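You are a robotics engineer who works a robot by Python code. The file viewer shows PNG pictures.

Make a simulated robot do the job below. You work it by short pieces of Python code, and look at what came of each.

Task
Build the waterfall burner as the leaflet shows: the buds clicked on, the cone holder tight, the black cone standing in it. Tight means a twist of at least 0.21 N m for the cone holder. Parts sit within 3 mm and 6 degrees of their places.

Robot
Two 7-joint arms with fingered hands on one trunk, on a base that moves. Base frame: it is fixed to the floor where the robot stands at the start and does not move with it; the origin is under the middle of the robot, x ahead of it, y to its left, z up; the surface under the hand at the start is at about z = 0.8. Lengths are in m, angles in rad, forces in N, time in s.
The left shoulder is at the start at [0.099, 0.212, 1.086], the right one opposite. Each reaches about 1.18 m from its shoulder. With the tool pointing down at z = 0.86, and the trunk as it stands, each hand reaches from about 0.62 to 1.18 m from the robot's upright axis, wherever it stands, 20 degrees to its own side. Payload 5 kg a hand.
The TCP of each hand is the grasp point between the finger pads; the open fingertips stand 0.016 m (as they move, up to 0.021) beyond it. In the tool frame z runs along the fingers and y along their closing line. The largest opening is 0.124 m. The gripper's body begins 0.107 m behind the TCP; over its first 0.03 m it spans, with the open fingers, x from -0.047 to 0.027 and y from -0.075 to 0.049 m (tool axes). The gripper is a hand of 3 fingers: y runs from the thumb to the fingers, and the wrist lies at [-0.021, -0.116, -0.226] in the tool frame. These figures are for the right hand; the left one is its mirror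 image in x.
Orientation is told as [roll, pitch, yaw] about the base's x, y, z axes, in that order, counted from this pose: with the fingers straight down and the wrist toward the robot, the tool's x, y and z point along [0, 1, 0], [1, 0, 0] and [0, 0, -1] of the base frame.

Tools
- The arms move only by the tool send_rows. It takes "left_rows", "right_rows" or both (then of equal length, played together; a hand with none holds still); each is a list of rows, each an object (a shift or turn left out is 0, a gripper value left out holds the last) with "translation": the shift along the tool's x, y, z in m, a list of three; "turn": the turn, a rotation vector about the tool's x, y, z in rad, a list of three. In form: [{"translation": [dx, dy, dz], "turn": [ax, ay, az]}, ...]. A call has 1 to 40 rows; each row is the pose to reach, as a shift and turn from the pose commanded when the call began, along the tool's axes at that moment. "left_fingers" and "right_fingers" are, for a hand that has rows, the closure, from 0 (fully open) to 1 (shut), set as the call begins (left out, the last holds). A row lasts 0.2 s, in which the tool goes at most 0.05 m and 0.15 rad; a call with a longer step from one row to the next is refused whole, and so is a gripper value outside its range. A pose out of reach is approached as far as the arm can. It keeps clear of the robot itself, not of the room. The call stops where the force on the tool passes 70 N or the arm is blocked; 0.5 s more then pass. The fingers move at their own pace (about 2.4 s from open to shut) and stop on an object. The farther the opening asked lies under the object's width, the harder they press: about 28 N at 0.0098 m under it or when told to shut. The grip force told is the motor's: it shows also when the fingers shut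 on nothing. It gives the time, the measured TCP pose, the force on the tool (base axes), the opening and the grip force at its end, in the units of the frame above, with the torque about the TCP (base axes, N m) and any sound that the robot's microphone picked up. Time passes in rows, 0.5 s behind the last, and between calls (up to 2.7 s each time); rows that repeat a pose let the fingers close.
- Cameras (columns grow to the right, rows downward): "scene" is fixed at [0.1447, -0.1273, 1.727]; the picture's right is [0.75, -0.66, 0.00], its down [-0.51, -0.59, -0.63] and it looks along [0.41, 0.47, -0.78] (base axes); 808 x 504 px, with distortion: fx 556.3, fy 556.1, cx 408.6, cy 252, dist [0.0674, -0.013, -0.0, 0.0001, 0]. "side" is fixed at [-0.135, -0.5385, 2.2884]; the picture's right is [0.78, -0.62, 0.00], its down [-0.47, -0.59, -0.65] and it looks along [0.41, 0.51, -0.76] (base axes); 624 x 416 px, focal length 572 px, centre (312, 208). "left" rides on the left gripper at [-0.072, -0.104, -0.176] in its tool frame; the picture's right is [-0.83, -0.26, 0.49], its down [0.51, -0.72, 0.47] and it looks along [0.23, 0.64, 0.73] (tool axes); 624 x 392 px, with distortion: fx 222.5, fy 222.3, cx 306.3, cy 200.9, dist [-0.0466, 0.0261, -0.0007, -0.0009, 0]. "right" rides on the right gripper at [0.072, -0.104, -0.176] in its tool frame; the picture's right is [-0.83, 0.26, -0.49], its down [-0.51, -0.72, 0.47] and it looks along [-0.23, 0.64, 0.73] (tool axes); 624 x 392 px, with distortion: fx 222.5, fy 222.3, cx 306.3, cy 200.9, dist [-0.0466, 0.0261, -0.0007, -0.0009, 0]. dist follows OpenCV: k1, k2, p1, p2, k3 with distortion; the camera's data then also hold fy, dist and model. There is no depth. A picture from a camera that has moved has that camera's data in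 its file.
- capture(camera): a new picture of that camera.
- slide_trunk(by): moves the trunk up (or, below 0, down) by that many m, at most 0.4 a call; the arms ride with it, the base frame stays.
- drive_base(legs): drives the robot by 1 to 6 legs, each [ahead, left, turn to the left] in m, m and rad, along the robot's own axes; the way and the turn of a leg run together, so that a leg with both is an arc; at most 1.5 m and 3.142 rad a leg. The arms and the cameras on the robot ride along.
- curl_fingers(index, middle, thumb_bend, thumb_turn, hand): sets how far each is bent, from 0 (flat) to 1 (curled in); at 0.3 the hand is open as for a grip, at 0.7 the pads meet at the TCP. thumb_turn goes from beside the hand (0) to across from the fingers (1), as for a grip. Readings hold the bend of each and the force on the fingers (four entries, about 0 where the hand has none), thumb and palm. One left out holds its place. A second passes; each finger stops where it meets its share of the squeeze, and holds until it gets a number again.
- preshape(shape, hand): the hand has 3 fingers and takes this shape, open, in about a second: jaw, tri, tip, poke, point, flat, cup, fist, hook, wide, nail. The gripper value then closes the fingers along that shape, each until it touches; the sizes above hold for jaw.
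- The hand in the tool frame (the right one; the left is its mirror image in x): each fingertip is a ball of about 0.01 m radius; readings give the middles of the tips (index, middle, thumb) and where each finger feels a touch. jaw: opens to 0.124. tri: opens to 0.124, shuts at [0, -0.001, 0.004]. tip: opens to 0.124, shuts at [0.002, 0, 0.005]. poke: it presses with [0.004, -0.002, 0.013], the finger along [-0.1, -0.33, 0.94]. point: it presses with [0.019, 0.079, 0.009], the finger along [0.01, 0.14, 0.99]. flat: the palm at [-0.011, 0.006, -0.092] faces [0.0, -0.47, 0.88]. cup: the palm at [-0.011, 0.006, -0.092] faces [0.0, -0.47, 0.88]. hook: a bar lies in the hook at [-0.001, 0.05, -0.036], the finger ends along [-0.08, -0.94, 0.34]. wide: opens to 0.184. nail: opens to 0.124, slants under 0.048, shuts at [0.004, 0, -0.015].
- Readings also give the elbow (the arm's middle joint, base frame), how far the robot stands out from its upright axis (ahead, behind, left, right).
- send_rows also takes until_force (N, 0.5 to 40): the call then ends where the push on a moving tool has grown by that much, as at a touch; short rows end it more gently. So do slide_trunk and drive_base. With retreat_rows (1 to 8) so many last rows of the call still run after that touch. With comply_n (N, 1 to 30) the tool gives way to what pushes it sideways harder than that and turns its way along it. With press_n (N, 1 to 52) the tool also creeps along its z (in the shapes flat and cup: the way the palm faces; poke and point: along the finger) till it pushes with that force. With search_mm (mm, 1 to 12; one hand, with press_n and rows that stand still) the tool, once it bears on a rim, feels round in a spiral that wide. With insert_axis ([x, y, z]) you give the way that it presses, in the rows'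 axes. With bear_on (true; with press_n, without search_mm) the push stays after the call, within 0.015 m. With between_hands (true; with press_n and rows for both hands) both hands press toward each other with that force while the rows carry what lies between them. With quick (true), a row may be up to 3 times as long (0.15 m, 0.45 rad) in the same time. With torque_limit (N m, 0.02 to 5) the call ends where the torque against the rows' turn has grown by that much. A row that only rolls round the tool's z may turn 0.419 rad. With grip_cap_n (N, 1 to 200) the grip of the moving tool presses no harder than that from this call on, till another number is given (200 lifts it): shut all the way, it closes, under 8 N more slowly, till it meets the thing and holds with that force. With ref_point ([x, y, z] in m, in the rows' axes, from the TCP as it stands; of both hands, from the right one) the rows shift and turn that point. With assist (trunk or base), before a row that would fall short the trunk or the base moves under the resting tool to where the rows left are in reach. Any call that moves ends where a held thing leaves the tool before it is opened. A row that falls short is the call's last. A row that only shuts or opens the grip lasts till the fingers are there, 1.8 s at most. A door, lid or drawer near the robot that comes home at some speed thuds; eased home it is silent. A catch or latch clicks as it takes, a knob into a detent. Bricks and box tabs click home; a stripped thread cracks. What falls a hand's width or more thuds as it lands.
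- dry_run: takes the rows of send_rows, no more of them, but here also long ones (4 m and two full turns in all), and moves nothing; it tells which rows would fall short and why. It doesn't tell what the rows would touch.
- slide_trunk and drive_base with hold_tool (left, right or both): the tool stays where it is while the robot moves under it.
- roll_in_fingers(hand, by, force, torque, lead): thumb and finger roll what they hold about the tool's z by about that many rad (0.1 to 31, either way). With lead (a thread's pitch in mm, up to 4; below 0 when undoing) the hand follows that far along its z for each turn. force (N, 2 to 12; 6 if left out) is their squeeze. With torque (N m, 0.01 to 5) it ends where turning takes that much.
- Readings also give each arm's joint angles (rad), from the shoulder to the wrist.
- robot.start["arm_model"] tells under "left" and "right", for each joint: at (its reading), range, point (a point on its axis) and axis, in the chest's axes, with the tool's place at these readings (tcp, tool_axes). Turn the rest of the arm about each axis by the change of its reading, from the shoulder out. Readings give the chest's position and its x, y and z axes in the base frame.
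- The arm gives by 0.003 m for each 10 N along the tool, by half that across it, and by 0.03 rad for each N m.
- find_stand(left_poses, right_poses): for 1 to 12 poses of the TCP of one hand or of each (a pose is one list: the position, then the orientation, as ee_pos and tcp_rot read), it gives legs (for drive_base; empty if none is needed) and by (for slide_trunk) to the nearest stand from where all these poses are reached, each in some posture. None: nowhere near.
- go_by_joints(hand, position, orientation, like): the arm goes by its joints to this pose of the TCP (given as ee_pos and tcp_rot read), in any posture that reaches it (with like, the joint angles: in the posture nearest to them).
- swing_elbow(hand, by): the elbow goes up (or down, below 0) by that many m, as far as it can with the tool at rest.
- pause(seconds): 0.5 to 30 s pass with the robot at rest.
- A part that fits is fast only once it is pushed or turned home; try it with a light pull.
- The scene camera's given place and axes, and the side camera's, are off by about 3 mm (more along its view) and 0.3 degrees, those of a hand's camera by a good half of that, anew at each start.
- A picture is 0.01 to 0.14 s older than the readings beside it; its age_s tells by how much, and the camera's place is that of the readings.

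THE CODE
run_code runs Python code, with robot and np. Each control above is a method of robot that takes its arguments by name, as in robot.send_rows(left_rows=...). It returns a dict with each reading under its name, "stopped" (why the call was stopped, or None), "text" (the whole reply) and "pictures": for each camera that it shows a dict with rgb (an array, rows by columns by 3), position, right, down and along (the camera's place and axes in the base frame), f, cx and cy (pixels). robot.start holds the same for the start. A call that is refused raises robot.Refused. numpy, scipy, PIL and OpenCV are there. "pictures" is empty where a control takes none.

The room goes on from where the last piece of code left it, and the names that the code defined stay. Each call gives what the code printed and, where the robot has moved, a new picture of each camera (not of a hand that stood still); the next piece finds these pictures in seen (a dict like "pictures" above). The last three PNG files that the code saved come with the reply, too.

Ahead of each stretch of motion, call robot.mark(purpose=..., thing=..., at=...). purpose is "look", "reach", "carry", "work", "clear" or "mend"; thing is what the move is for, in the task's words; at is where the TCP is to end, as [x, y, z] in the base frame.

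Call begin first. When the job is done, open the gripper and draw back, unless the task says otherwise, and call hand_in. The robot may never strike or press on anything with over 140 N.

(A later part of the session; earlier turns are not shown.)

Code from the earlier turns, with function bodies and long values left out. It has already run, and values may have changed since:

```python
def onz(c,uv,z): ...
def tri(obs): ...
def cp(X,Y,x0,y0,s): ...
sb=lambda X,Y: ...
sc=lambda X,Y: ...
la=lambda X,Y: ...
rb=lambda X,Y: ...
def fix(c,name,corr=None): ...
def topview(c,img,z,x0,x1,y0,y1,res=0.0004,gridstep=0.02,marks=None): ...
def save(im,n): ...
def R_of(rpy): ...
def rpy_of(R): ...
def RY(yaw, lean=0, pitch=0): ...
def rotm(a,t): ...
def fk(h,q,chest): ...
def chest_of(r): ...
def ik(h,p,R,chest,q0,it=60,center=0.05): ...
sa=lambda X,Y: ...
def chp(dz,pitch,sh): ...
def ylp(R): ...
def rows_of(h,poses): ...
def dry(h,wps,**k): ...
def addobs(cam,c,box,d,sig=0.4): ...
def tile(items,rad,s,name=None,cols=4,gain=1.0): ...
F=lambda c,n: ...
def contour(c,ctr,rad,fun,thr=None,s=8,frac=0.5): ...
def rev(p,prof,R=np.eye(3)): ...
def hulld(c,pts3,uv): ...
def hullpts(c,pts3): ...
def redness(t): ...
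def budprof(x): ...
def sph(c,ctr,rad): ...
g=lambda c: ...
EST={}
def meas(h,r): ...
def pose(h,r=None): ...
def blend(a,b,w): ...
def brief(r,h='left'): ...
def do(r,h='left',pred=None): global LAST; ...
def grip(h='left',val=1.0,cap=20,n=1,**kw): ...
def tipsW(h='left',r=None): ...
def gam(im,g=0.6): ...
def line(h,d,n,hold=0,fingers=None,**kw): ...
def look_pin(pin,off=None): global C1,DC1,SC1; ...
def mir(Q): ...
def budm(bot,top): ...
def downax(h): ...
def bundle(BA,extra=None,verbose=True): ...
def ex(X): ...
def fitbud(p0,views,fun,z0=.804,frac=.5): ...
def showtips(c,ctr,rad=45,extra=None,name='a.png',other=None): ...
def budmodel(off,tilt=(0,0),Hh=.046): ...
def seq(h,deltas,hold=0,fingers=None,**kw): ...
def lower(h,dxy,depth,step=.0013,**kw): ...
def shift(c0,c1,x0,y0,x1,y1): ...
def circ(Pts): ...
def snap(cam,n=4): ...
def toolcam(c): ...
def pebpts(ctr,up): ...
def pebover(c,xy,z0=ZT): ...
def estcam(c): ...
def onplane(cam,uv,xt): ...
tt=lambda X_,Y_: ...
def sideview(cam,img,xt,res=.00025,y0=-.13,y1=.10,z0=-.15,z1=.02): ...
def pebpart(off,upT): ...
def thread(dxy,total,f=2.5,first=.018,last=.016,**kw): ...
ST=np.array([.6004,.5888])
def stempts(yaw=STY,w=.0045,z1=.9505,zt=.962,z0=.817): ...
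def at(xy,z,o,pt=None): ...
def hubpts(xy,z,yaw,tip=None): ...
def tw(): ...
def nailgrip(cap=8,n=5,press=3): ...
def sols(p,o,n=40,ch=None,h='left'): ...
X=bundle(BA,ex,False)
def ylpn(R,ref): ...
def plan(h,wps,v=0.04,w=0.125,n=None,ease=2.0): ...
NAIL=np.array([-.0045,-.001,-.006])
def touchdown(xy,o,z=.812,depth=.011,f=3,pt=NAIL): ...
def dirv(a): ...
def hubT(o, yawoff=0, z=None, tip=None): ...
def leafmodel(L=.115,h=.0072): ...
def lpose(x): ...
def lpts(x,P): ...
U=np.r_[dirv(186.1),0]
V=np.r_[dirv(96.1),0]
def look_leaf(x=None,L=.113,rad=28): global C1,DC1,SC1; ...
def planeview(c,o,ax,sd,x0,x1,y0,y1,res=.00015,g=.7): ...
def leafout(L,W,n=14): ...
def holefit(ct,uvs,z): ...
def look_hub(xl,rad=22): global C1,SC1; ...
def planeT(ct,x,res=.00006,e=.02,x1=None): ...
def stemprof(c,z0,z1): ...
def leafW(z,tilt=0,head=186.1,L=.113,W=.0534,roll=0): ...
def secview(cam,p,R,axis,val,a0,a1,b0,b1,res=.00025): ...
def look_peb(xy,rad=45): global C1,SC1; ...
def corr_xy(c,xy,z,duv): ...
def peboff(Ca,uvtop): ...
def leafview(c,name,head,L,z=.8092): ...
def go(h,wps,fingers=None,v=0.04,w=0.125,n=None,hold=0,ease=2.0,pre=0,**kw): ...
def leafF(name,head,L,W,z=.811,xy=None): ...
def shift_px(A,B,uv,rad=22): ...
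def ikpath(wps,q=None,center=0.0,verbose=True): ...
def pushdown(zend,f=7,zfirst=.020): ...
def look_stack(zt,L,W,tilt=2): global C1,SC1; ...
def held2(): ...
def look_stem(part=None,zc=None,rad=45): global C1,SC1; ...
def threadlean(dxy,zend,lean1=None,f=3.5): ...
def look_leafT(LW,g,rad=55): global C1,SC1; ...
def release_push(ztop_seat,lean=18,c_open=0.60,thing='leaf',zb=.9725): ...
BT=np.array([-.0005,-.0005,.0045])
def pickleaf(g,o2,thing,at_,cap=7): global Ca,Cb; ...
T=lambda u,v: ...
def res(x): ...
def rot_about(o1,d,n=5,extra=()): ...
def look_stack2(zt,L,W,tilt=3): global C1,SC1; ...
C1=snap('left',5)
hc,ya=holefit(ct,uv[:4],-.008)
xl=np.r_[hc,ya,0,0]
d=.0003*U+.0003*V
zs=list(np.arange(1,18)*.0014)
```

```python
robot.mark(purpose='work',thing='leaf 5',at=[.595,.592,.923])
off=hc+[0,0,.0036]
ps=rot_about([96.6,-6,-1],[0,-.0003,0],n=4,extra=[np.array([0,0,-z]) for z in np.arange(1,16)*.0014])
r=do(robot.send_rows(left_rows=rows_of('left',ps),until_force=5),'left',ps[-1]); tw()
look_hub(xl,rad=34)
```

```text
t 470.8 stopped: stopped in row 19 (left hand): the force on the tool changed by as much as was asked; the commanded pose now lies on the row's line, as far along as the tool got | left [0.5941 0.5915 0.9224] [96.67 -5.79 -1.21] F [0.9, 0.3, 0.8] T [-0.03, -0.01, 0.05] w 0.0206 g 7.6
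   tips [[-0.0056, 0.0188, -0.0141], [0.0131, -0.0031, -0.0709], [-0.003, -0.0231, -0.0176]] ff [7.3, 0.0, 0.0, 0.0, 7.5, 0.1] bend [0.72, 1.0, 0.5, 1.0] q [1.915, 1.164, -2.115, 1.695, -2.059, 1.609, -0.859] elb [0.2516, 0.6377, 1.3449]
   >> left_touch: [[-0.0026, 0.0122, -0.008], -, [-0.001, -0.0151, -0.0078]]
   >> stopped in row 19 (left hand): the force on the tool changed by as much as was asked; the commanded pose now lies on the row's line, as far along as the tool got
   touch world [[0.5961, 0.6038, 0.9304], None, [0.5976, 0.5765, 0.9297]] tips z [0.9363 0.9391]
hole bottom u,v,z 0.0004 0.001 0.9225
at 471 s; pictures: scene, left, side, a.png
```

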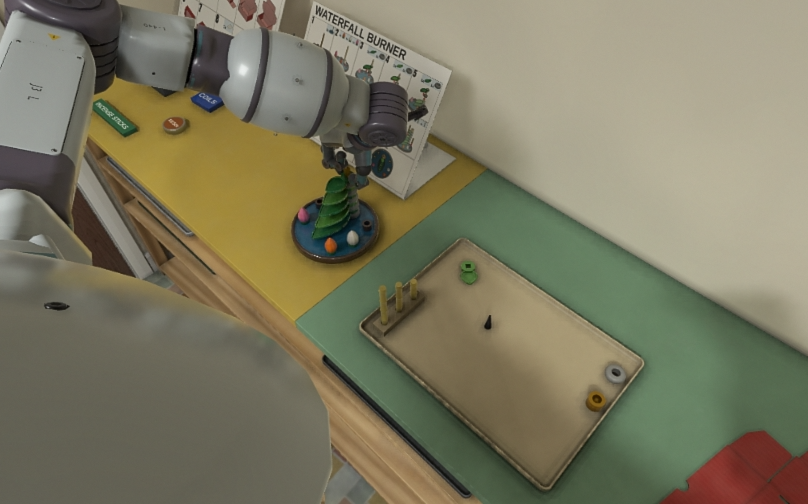

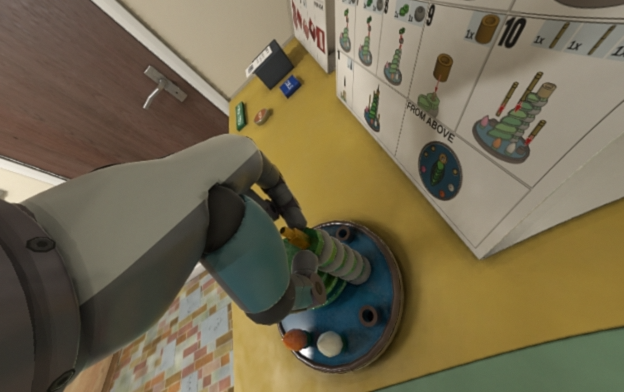

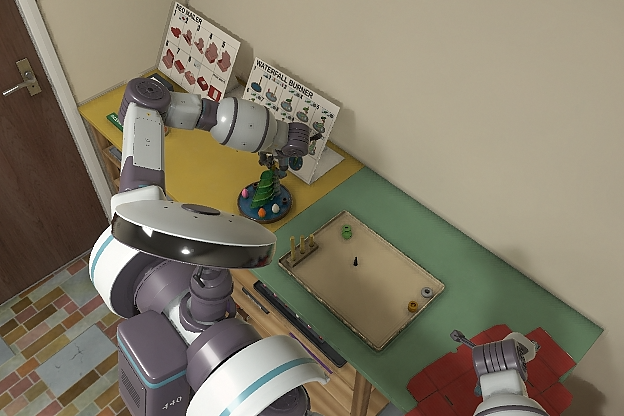

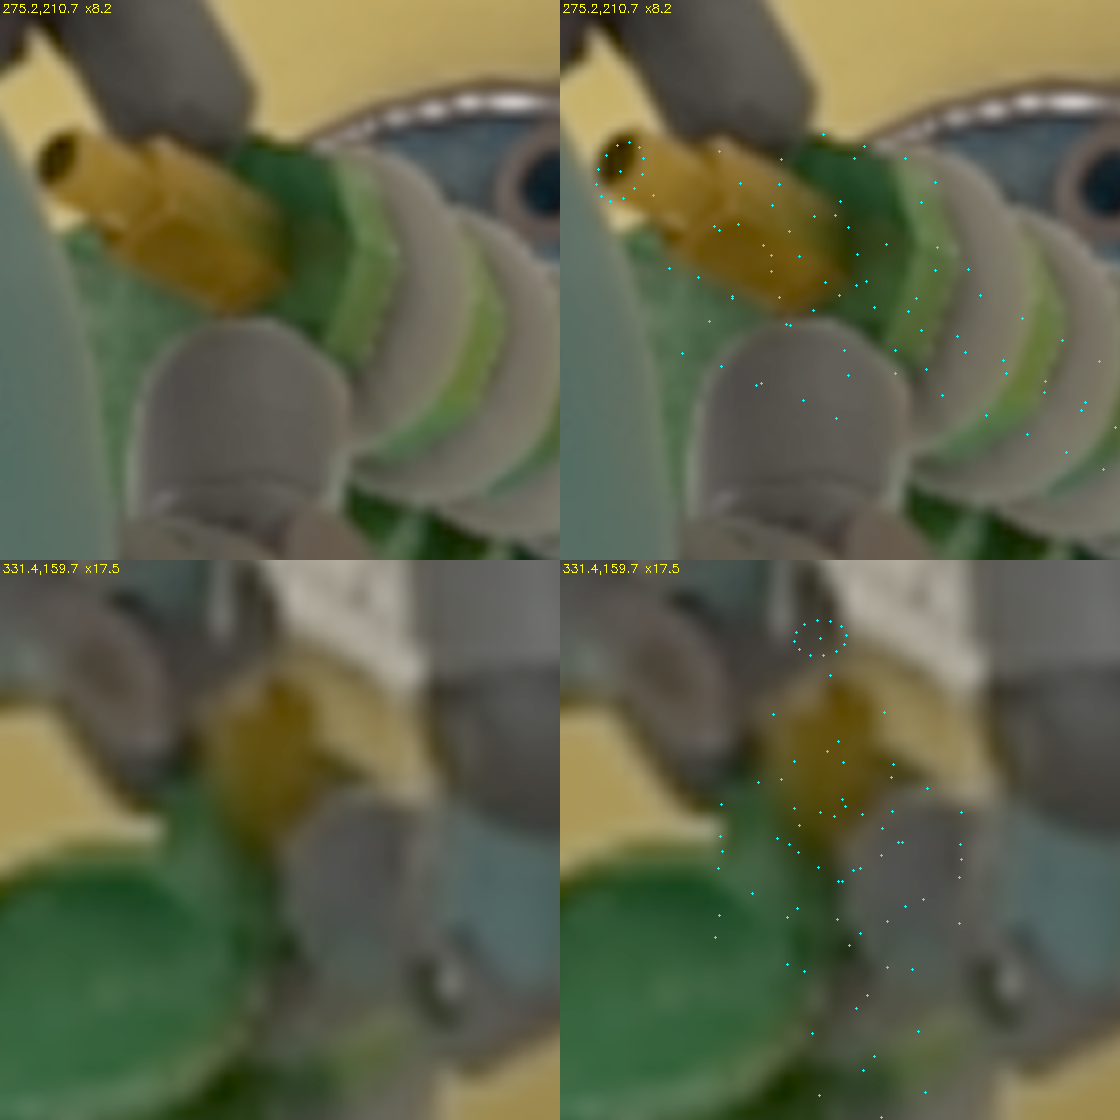

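```python
SC1=snap('scene',12); cs=F(SC1,'scene')
im=planeview(cs,np.array([0,0,.812]),np.array([1.,0,0]),np.array([0,1.,0]),.60,.80,-.08,.04,res=.0002)
save(im,'a.png')
xyP=np.array([0.723,-0.0202]); oP=[184,0,0]
p,R=EST['left']
wA=[(p+[0,0,.035],[96.7,-3,-1]),(np.array([.598,.586,.98]),[100,0,-1])]
wB=[(np.array([.615,.50,.99]),[122,0,0]),(np.array([.69,.15,.96]),[172,0,0]),(at(xyP,.915,oP,BT),oP)]
ikpath([('a',p_,o_) for p_,o_ in wA+wB]+[('h',at(xyP,.816,oP,BT),oP)])
```

```text
a err 0.0000 margin 0.37 [ 1.97  1.21 -2.1   1.76 -2.08  1.64 -0.85] elbow [0.23 0.65 1.35]
a err 0.0000 margin 0.33 [ 1.99  1.22 -2.08  1.78 -2.07  1.68 -0.78] elbow [0.23 0.65 1.36]
a err 0.0000 margin 0.17 [ 1.94  1.04 -2.    1.7  -1.79  1.84 -0.37] elbow [0.3  0.61 1.36]
a err 0.0000 margin 0.11 [ 1.74  0.45 -1.78  1.24 -1.18  1.83  0.65] elbow [0.48 0.39 1.3 ]
a err 0.0000 margin 0.18 [ 1.66  0.12 -1.75  0.86 -1.11  1.76  0.81] elbow [0.5  0.23 1.26]
h err 0.0000 margin 0.25 [ 1.54  0.02 -1.79  0.65 -1.16  1.71  0.68] elbow [0.49 0.19 1.2 ]
at 471 s; pictures: a.png
```

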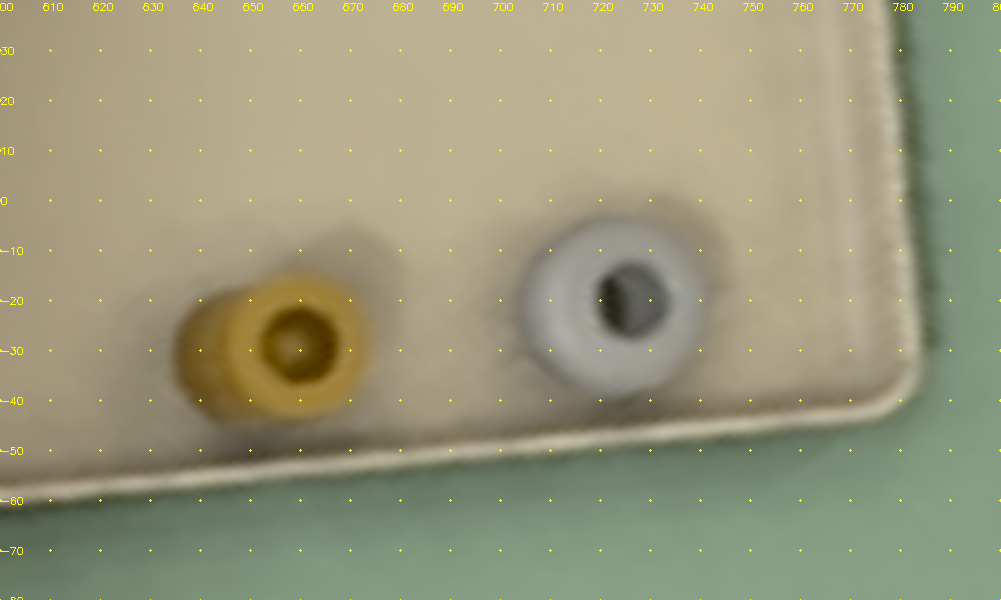

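```python
xyP=np.array([0.7224,-0.0206])
wB=[(np.array([.615,.50,.99]),[122,0,0]),(np.array([.69,.15,.96]),[172,0,0]),(at(xyP,.915,oP,BT),oP)]
robot.mark(purpose='clear',thing='leaf 5',at=[.598,.586,.98])
r=go('left',wA,fingers=0.68,v=.016,ease=1.5,pre=2)
robot.mark(purpose='reach',thing='pebble 6',at=at(xyP,.816,oP,BT).round(4).tolist())
r=go('left',wB,v=.042,w=.135,ease=2.5)
r=do(robot.preshape(shape='tip',hand='left'))
r=go('left',[(at(xyP,.842,oP,BT),oP)],fingers=0.66,v=.010,hold=1)
print(tipsW())
look_peb(xyP,rad=55)
```

```text
t 473.7 stopped: None | left [0.5984 0.5861 0.9804] [100.04  -0.34  -1.03] F [0.4, -0.8, 1.1] T [0.0, 0.02, 0.01] w 0.0397 g 0.0
   tips [[-0.0041, 0.0299, -0.0133], [0.0128, -0.0036, -0.0565], [-0.0027, -0.0309, -0.0174]] ff [0.1, 0.1, 0.0, 0.1, 0.1, 0.0] bend [0.68, 0.93, 0.5, 1.0] q [1.974, 1.22, -2.061, 1.777, -2.072, 1.684, -0.789] elb [0.2306, 0.6509, 1.3588]
t 478.0 stopped: None | left [ 0.7189 -0.0217  0.9186] [-176.36   -0.23   -0.17] F [-0.3, 0.0, -0.2] T [-0.03, -0.02, -0.01] w 0.0397 g 0.1
   tips [[-0.0041, 0.0299, -0.0133], [0.0128, -0.0036, -0.0565], [-0.0027, -0.0309, -0.0174]] ff [0.0, 0.0, 0.1, 0.0, 0.0, 0.0] bend [0.68, 0.93, 0.5, 1.0] q [1.703, 0.11, -1.857, 0.869, -1.005, 1.719, 0.785] elb [0.5081, 0.2305, 1.2754]
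t 478.9 stopped: None | left [ 0.7189 -0.0216  0.9185] [-176.36   -0.29   -0.06] F [-0.2, -0.8, -0.8] T [0.0, 0.0, 0.02] w 0.1189 g 0.1
   tips [[0.0001, 0.0686, 0.0044], [0.0128, -0.0036, -0.0565], [-0.0013, -0.0718, 0.0032]] ff [0.0, 0.0, 0.1, 0.1, 0.0, 0.0] bend [0.31, 0.93, 0.31, 0.97] q [1.703, 0.112, -1.857, 0.871, -1.005, 1.717, 0.785] elb [0.5102, 0.2295, 1.2757]
t 481.2 stopped: None | left [ 0.7247 -0.0206  0.8464] [-175.78    0.23    0.17] F [-0.4, 0.3, 0.5] T [0.01, -0.03, -0.02] w 0.0436 g 0.0
   tips [[-0.001, 0.0309, 0.005], [0.0128, -0.0036, -0.0565], [0.0001, -0.0326, 0.0037]] ff [0.0, 0.0, 0.0, 0.1, 0.0, 0.0] bend [0.56, 0.93, 0.56, 1.0] q [1.609, 0.045, -1.88, 0.716, -1.047, 1.688, 0.703] elb [0.498, 0.202, 1.2303]
[[ 0.6938 -0.0219  0.8413]
 [ 0.7291 -0.0333  0.9029]
 [ 0.7572 -0.0183  0.8428]]
at 481 s; pictures: scene, left, side, a.png
```

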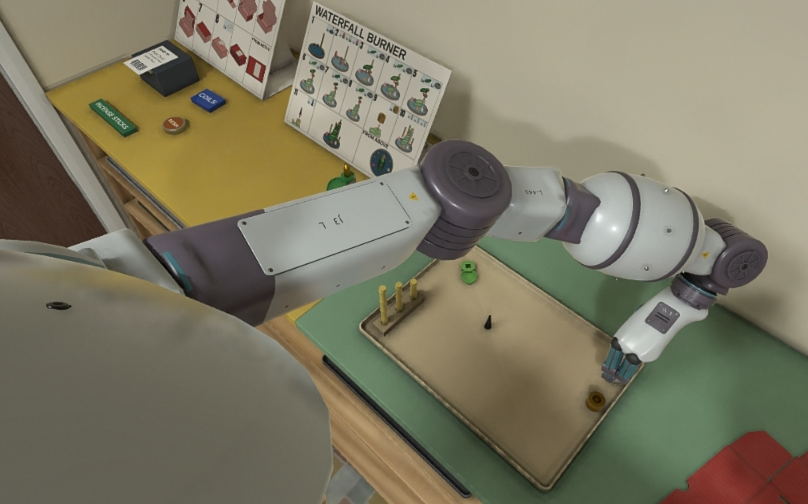

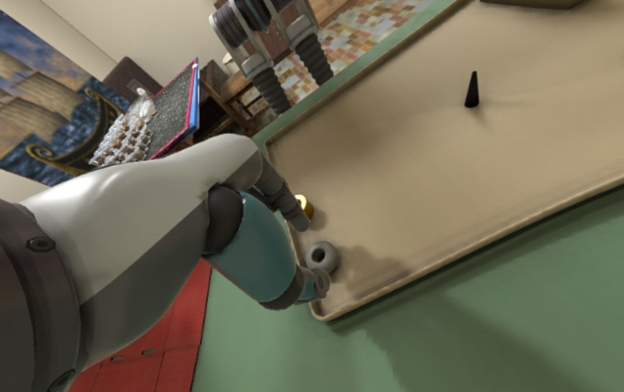

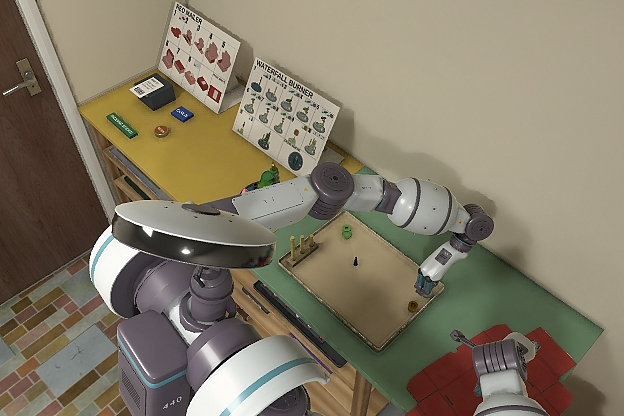

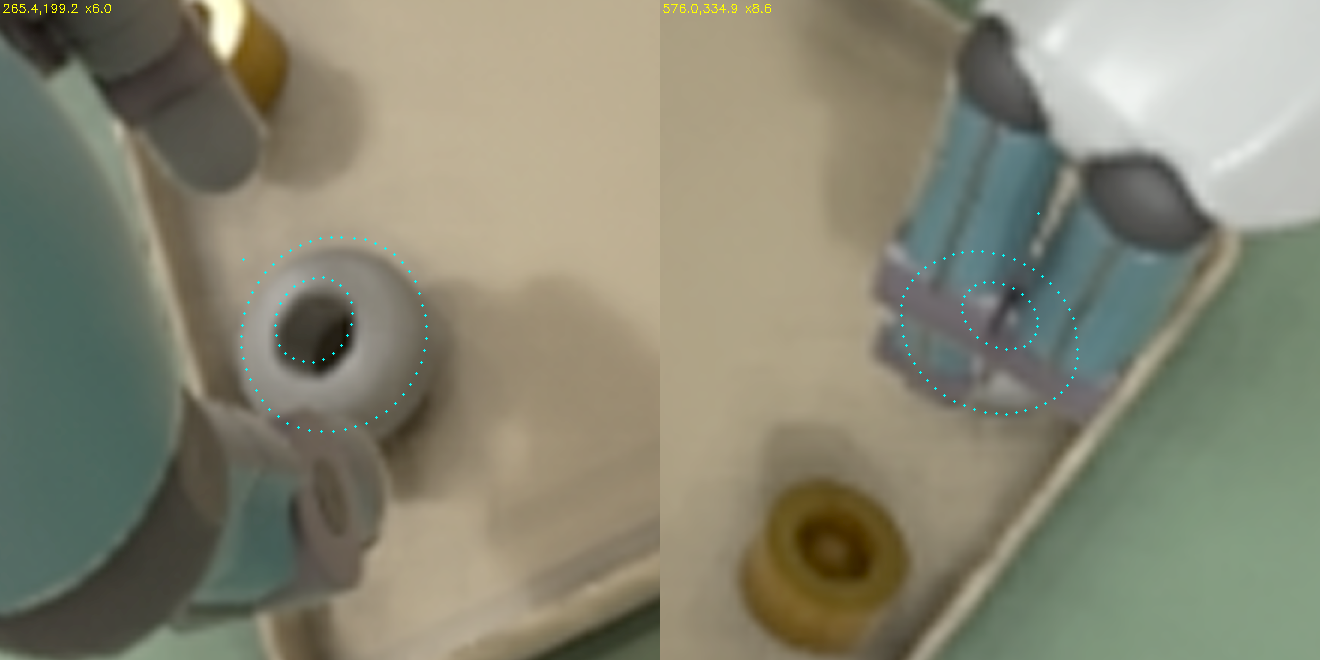

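```python
xy2=corr_xy(estcam(C1),xyP,.8185,(0.0,2.0)); print(xy2)
r=touchdown(xy2,[184,0,-.5],z=.824,depth=.012,pt=BT)
p,R=EST['left']; print('BT',p+R@BT)
if (p+R@BT)[2]<.8178:
    r=nailgrip(6,6,3)
    Ca=snap('left',5)
    if held2():
        robot.mark(purpose='carry',thing='pebble 6',at=[.6004,.5888,.946])
        r=seq('left',[[0,0,d_] for d_ in (.001,.0025,.0045,.007,.010,.014,.020)],hold=1); tw()
    Cb=snap('left',6)
    o_=np.array([-.0003,0,.0085])
    save(gam(tile([(toolcam(Ca),o_,pebpart(o_,[0,0,-1]),40),(toolcam(Cb),o_,pebpart(o_,[0,0,-1]),40)],40,8,None,cols=2),.7),'a.png')
```

```text
[ 0.7245 -0.0212]
t 483.9 stopped: stopped in row 11 (left hand): the force on the tool changed by as much as was asked; the commanded pose now lies on the row's line, as far along as the tool got | left [ 0.7232 -0.0216  0.8207] [-175.9     0.17   -0.52] F [0.0, 0.3, 0.8] T [-0.01, -0.04, 0.01] w 0.0431 g 0.1
   tips [[-0.001, 0.0309, 0.005], [0.0128, -0.0036, -0.0565], [0.0002, -0.0321, 0.0041]] ff [0.0, 0.1, 0.1, 0.0, 0.8, 0.1] bend [0.56, 0.93, 0.56, 1.0] q [1.569, 0.007, -1.887, 0.625, -1.059, 1.693, 0.654] elb [0.4923, 0.179, 1.211]
   >> left_touch: [-, -, [-0.0053, -0.0366, 0.0156]]
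   >> stopped in row 11 (left hand): the force on the tool changed by as much as was asked; the commanded pose now lies on the row's line, as far along as the tool got
   touch world [None, None, [0.7592, -0.0137, 0.8048]] tips z [0.816  0.8163]
BT [ 0.7236 -0.0211  0.8162]
t 486.7 stopped: None | left [ 0.7232 -0.0218  0.8205] [-175.9     0.17   -0.4 ] F [-0.4, 0.3, 4.0] T [0.02, -0.05, -0.01] w 0.0308 g 6.1
   tips [[-0.0023, 0.0246, 0.0055], [0.0126, -0.0028, -0.0708], [0.0004, -0.0245, 0.0023]] ff [5.1, 0.1, 0.0, 0.1, 7.2, 0.0] bend [0.6, 1.0, 0.6, 1.0] q [1.567, 0.003, -1.887, 0.621, -1.059, 1.695, 0.653] elb [0.4925, 0.1798, 1.2118]
   >> left_mean force: [0.87, 0.44, 3.22]
   >> left_touch: [[-0.0032, 0.0182, 0.0064], -, [-0.0013, -0.0199, 0.0093]]
   touch world [[0.7048, -0.0199, 0.8142], None, [0.7429, -0.0191, 0.8111]] tips z [0.8152 0.818 ]
t 488.7 stopped: None | left [ 0.7241 -0.0203  0.8401] [-175.9     0.17   -0.52] F [0.3, 0.3, -0.1] T [0.01, 0.05, 0.02] w 0.0307 g 6.4
   tips [[-0.0023, 0.0246, 0.0055], [0.0126, -0.0028, -0.0708], [0.0004, -0.0245, 0.0023]] ff [4.8, 0.1, 0.1, 0.0, 4.6, 0.0] bend [0.59, 1.0, 0.61, 1.0] q [1.595, 0.031, -1.876, 0.679, -1.052, 1.7, 0.684] elb [0.4985, 0.1926, 1.2244]
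   >> left_touch: [[-0.0026, 0.0174, 0.006], -, [0.0013, -0.0165, 0.0058]]
   touch world [[0.7061, -0.0197, 0.8344], None, [0.7402, -0.0212, 0.8344]] tips z [0.835  0.8378]
at 489 s; pictures: scene, left, side, a.png
```

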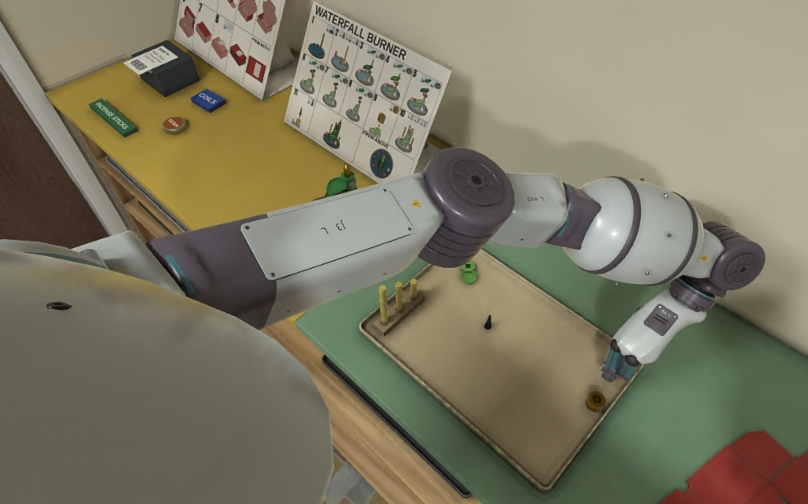

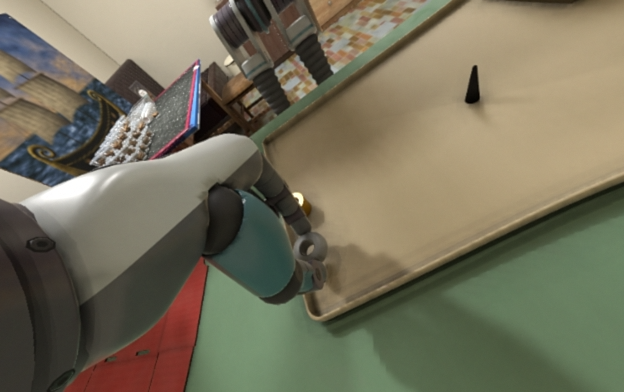

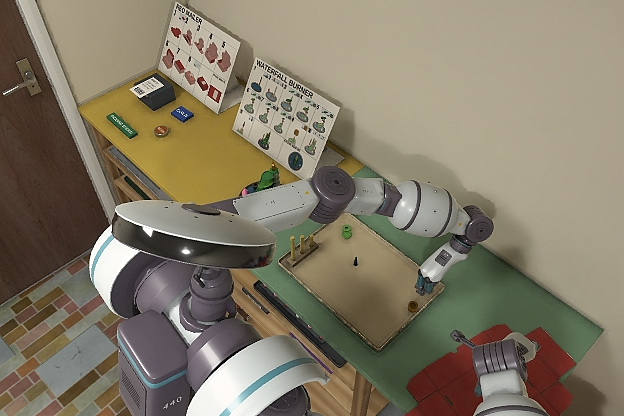

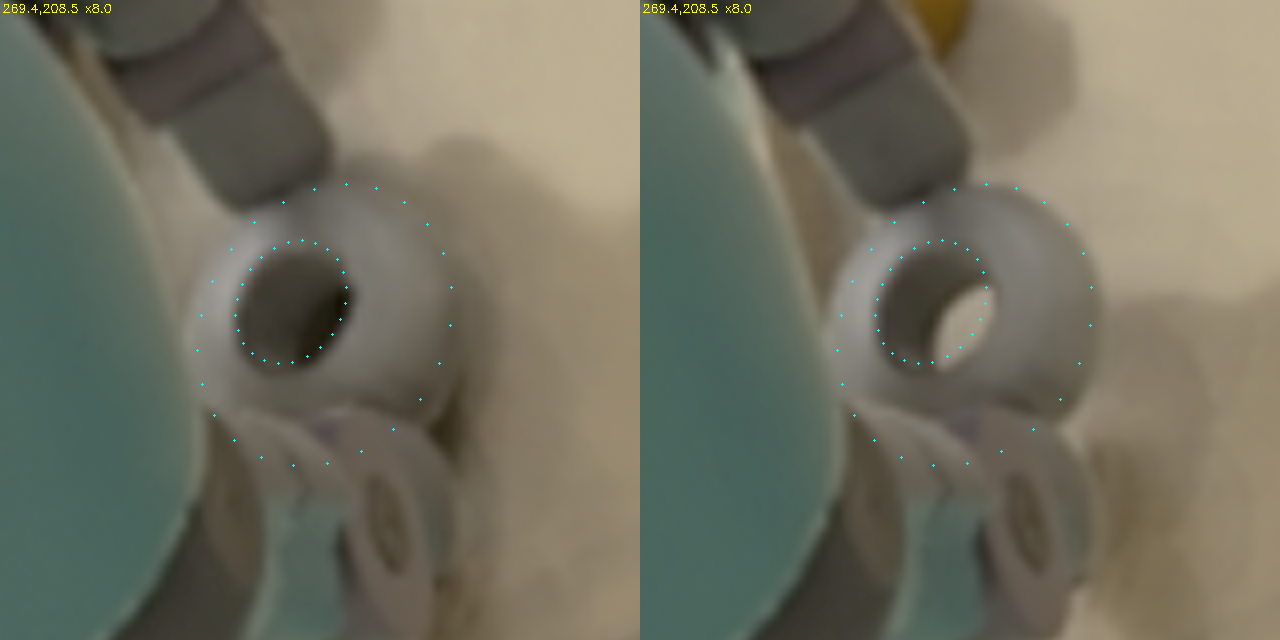

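```python
o1=peboff(Ca,(306.15,247.4)); print(o1)
ct=toolcam(Cb); off=onz(ct,np.array([306.3,247.3]),.0086-.0073)+[0,0,.0073]; print(off)
oS=[125,0,-.5]; tgt=ST+np.array([.001,.0007])
p,R=EST['left']
w=[(p+[-.004,.012,.06],[183,0,-.5]),(np.array([.68,.17,.965]),[168,0,-.5]),(np.array([.612,.535,.998]),[130,0,-.5]),(at(tgt,.9765,oS,off),oS)]
r=go('left',w,v=.032,w=.11,ease=3,hold=1)
look_stem(pebpart(off,[0,0,-1]),rad=32)
```

```text
[-0.0001 -0.0011  0.0093]
[-0.0005 -0.0014  0.0086]
t 494.2 stopped: None | left [0.6019 0.5905 0.9832] [125.02  -0.29  -0.69] F [0.5, 0.0, -0.5] T [-0.03, 0.0, 0.03] w 0.0306 g 5.6
   tips [[-0.0023, 0.0246, 0.0055], [0.0126, -0.0028, -0.0708], [0.0004, -0.0245, 0.0023]] ff [4.7, 0.1, 0.1, 0.0, 4.5, 0.0] bend [0.59, 1.0, 0.61, 1.0] q [2.028, 1.121, -2.135, 1.611, -1.799, 1.77, -0.478] elb [0.2674, 0.6282, 1.3723]
   >> left_touch: [[-0.0025, 0.018, 0.0062], -, [0.0013, -0.0159, 0.0056]]
part centre - stem [0.0026 0.0009 0.9746]
at 494 s; pictures: scene, left, side, a.png
```

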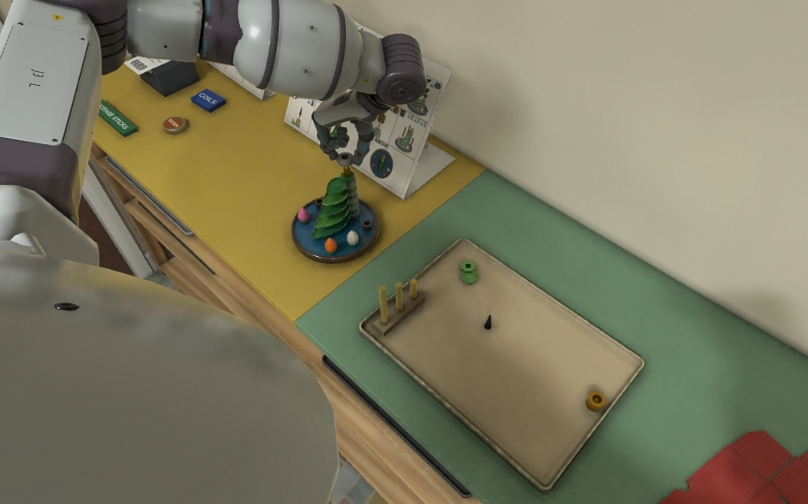

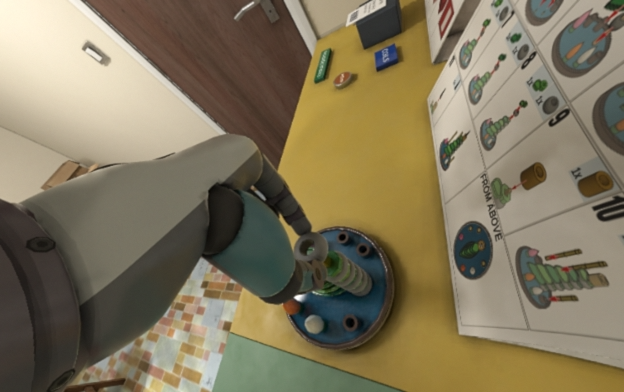

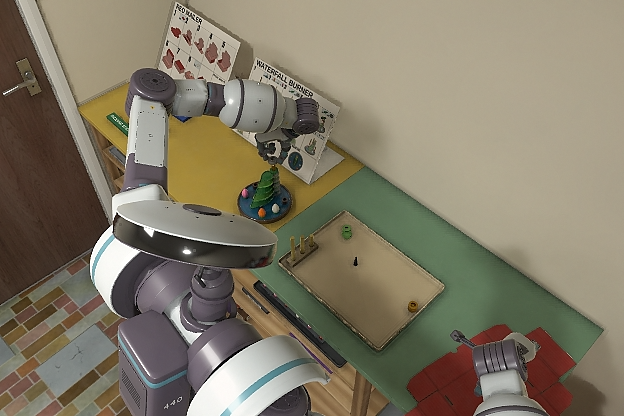

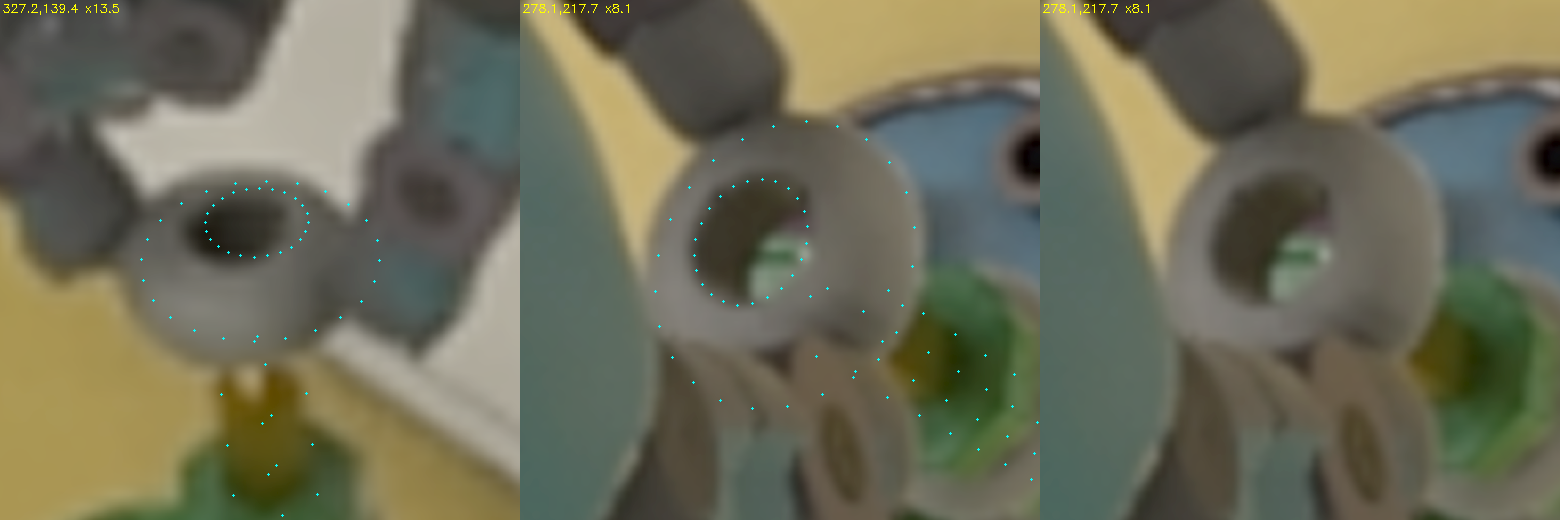

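```python
zs=[.002,.005,.008,.011,.0135]+list(.0135+np.arange(1,8)*.001)+list(.0205+np.arange(1,5)*.003)+list(.0325+np.arange(1,7)*.0015)
r=seq('left',[[-.0004,-.0003,-z] for z in zs],until_force=3.5); tw(); p,R=EST['left']; print('centre',p+R@off)
look_stem(pebpart(off,[0,0,-1]),rad=36)
```

```text
t 498.9 stopped: stopped in row 21 (left hand): the force on the tool changed by as much as was asked; the commanded pose now lies on the row's line, as far along as the tool got | left [0.6013 0.5903 0.9471] [125.19  -0.17  -0.69] F [0.2, 0.7, 0.1] T [0.0, 0.01, 0.01] w 0.0328 g 6.3
   tips [[-0.0012, 0.0237, 0.0051], [0.0126, -0.0028, -0.0708], [0.0004, -0.0245, 0.0023]] ff [5.2, 0.0, 0.1, 0.0, 5.6, 0.0] bend [0.6, 1.0, 0.6, 1.0] q [1.969, 1.103, -2.135, 1.59, -1.812, 1.721, -0.457] elb [0.2767, 0.6256, 1.3586]
   >> left_touch: [[-0.0022, 0.0177, 0.006], -, [0.0009, -0.0172, 0.005]]
   >> stopped in row 21 (left hand): the force on the tool changed by as much as was asked; the commanded pose now lies on the row's line, as far along as the tool got
   touch world [[0.5928, 0.6061, 0.9413], None, [0.6104, 0.5758, 0.9419]] tips z [0.9423 0.9445]
centre [0.6025 0.5895 0.9385]
part centre - stem [0.0021 0.0007 0.9385]
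at 499 s; pictures: scene, left, side, a.png
```

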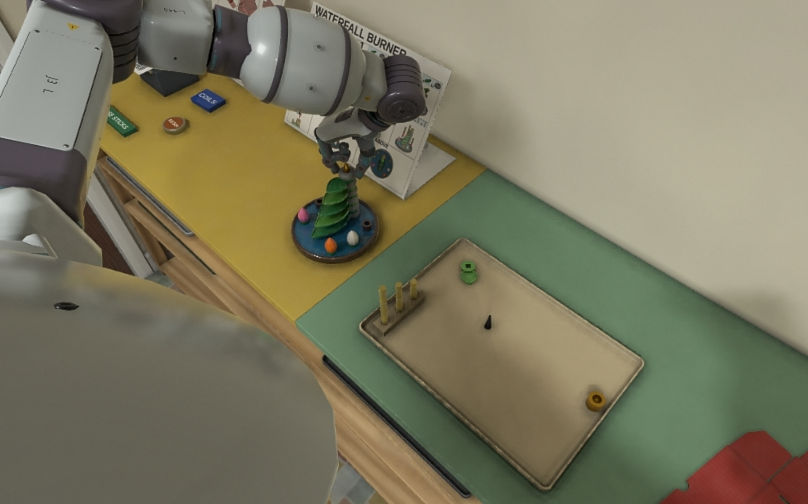

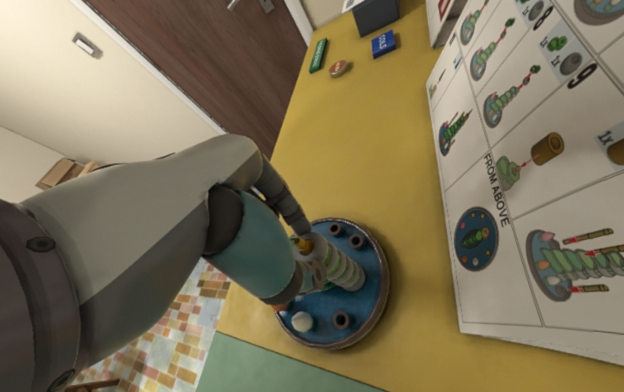

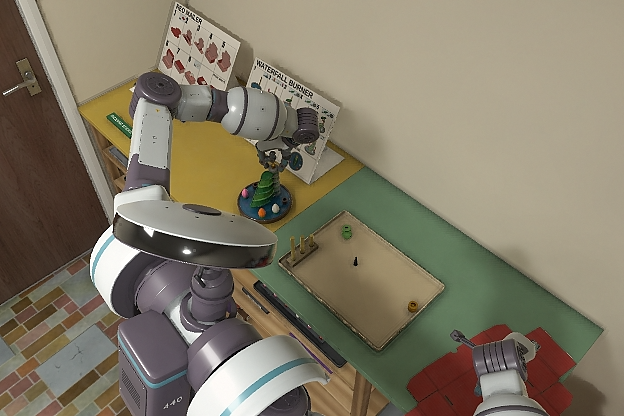

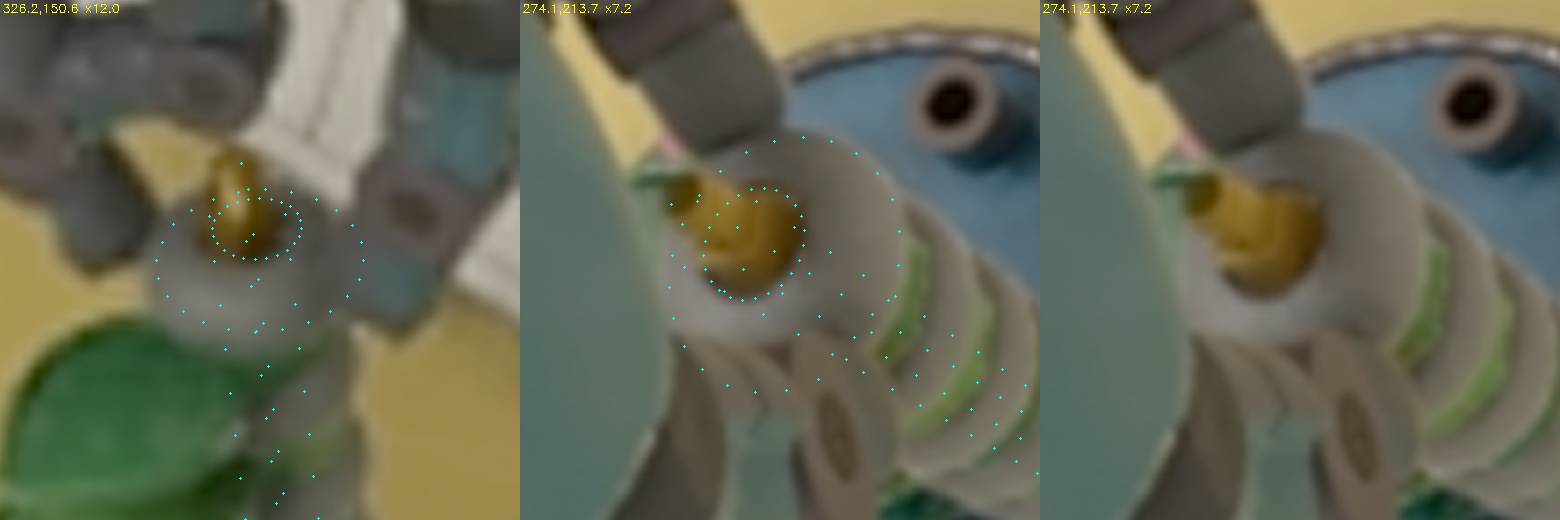

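```python
h6=229.4; X['L6'][:2]=[.6957,.3207]; g6=X['L6'][:2]+dirv(h6)*.001; o6=[131,0,-1]
p,R=EST['left']
robot.mark(purpose='clear',thing='pebble 6',at=[.603,.582,.99])
r=go('left',[(p+[0,0,.025],[125,0,-.5]),(np.array([.603,.584,.99]),[125,0,-.5])],fingers=0.62,v=.016,ease=1.5,pre=2)
robot.mark(purpose='reach',thing='leaf 6',at=at(g6,.804,o6,NAIL).round(4).tolist())
r=go('left',[(np.array([.635,.49,.985]),[127,0,-1]),(np.array([.685,.345,.93]),[130,0,-1]),(at(g6,.885,o6,NAIL),o6)],v=.038,ease=2.5)
r=do(robot.preshape(shape='nail',hand='left'))
r=go('left',[(at(g6,.828,o6,NAIL),o6)],fingers=0.735,v=.007,ease=1.5,hold=1)
print(tipsW())
look_leafT(leafF('L6',h6,.046,.031),g6,rad=80)
```

```text
t 501.7 stopped: None | left [0.6025 0.5832 0.9897] [124.62   0.06  -0.17] F [-0.5, -0.5, 1.1] T [-0.03, 0.02, -0.01] w 0.0474 g 0.1
   tips [[-0.0017, 0.0331, 0.0043], [0.0127, -0.0033, -0.0571], [0.0003, -0.0334, 0.0033]] ff [0.0, 0.1, 0.0, 0.1, 0.1, 0.0] bend [0.54, 0.93, 0.54, 1.0] q [2.023, 1.127, -2.103, 1.63, -1.805, 1.787, -0.475] elb [0.2668, 0.6324, 1.3713]
t 504.3 stopped: None | left [0.6892 0.3176 0.8803] [130.75  -0.    -0.97] F [-0.4, -0.2, 0.3] T [0.04, -0.03, -0.02] w 0.0474 g 0.0
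   tips [[-0.0017, 0.0331, 0.0043], [0.0127, -0.0033, -0.0571], [0.0003, -0.0334, 0.0033]] ff [0.1, 0.1, 0.0, 0.1, 0.0, 0.0] bend [0.54, 0.93, 0.54, 1.0] q [1.768, 0.611, -2.007, 1.372, -1.585, 1.759, -0.087] elb [0.4404, 0.457, 1.3031]
t 505.2 stopped: None | left [0.6892 0.3179 0.8805] [130.75  -0.    -0.97] F [0.5, 0.6, 0.4] T [0.0, 0.0, 0.02] w 0.1129 g 0.1
   tips [[0.0006, 0.0702, 0.0027], [0.0127, -0.0033, -0.0571], [0.0005, -0.0716, 0.0017]] ff [0.0, 0.1, 0.0, 0.0, 0.0, 0.0] bend [0.31, 0.93, 0.18, 0.98] q [1.768, 0.611, -2.007, 1.372, -1.587, 1.758, -0.087] elb [0.4456, 0.4607, 1.3037]
t 507.9 stopped: None | left [0.6918 0.3182 0.8217] [131.44  -0.11  -1.03] F [0.6, 0.3, -0.6] T [0.03, -0.01, 0.02] w 0.0342 g 0.1
   tips [[-0.0032, 0.0273, -0.0159], [0.0127, -0.0033, -0.0571], [-0.003, -0.0282, -0.0174]] ff [0.0, 0.0, 0.0, 0.0, 0.1, 0.1] bend [0.71, 0.93, 0.5, 1.0] q [1.698, 0.564, -2.033, 1.278, -1.599, 1.688, -0.103] elb [0.4493, 0.4392, 1.2727]
[[0.676  0.3405 0.8382]
 [0.6847 0.3064 0.8789]
 [0.7124 0.2986 0.8388]]
at 508 s; pictures: scene, left, side, a.png
```

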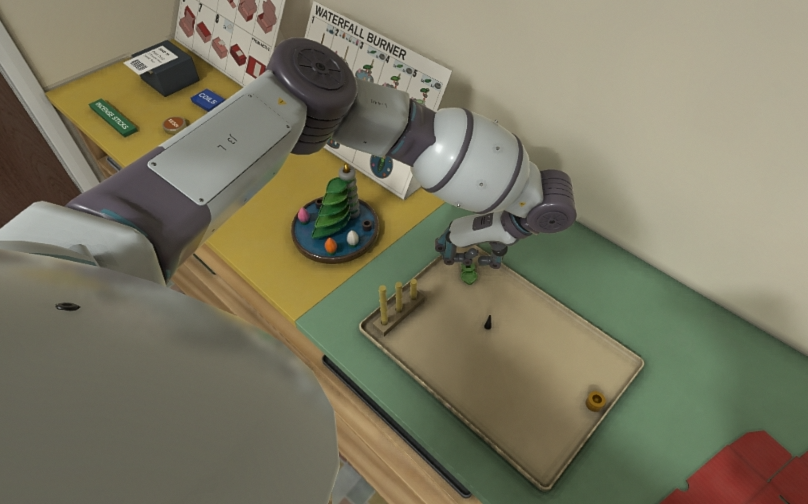

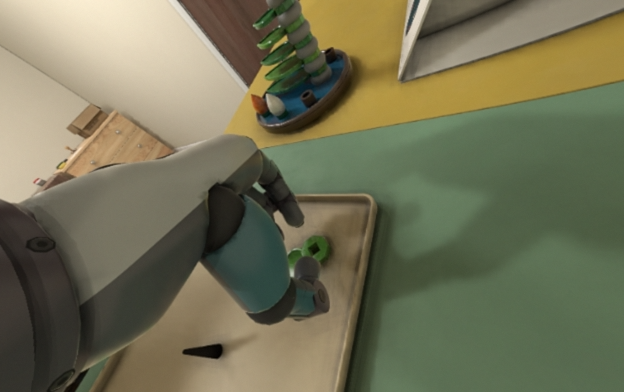

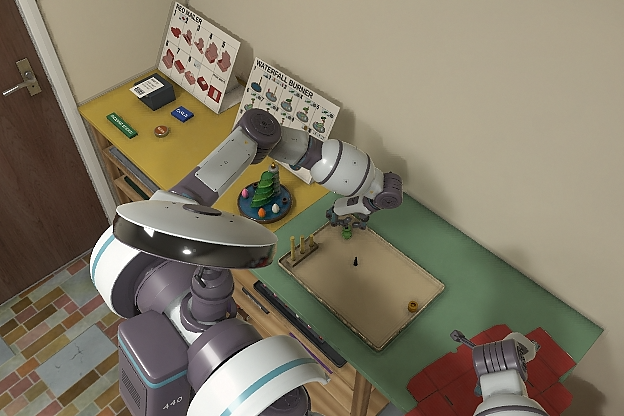

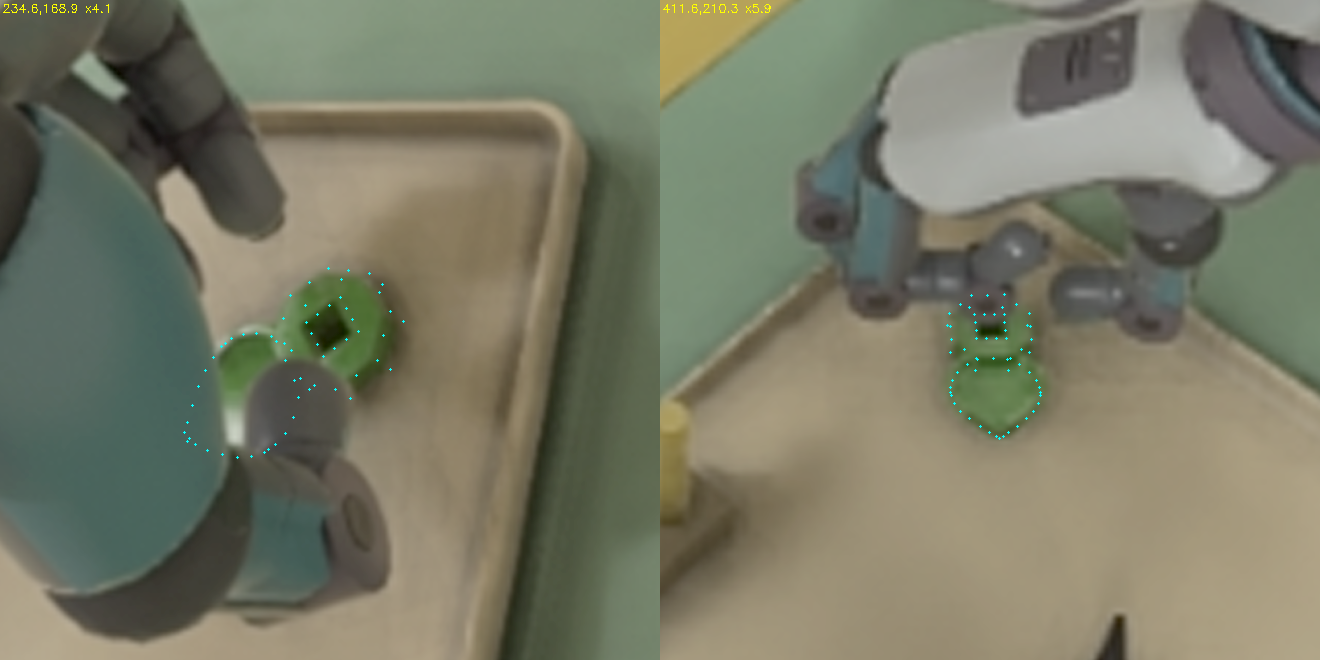

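```python
cl=estcam(C1)
save(gam(tile([(cl,np.r_[X['L6'][:2],.811],None,22),(cl,np.r_[X['L6'][:2],.811],leafF('L6',h6,.046,.031),22)],22,14,None,cols=2),.7),'a.png')
```

```text
at 508 s; pictures: a.png
```

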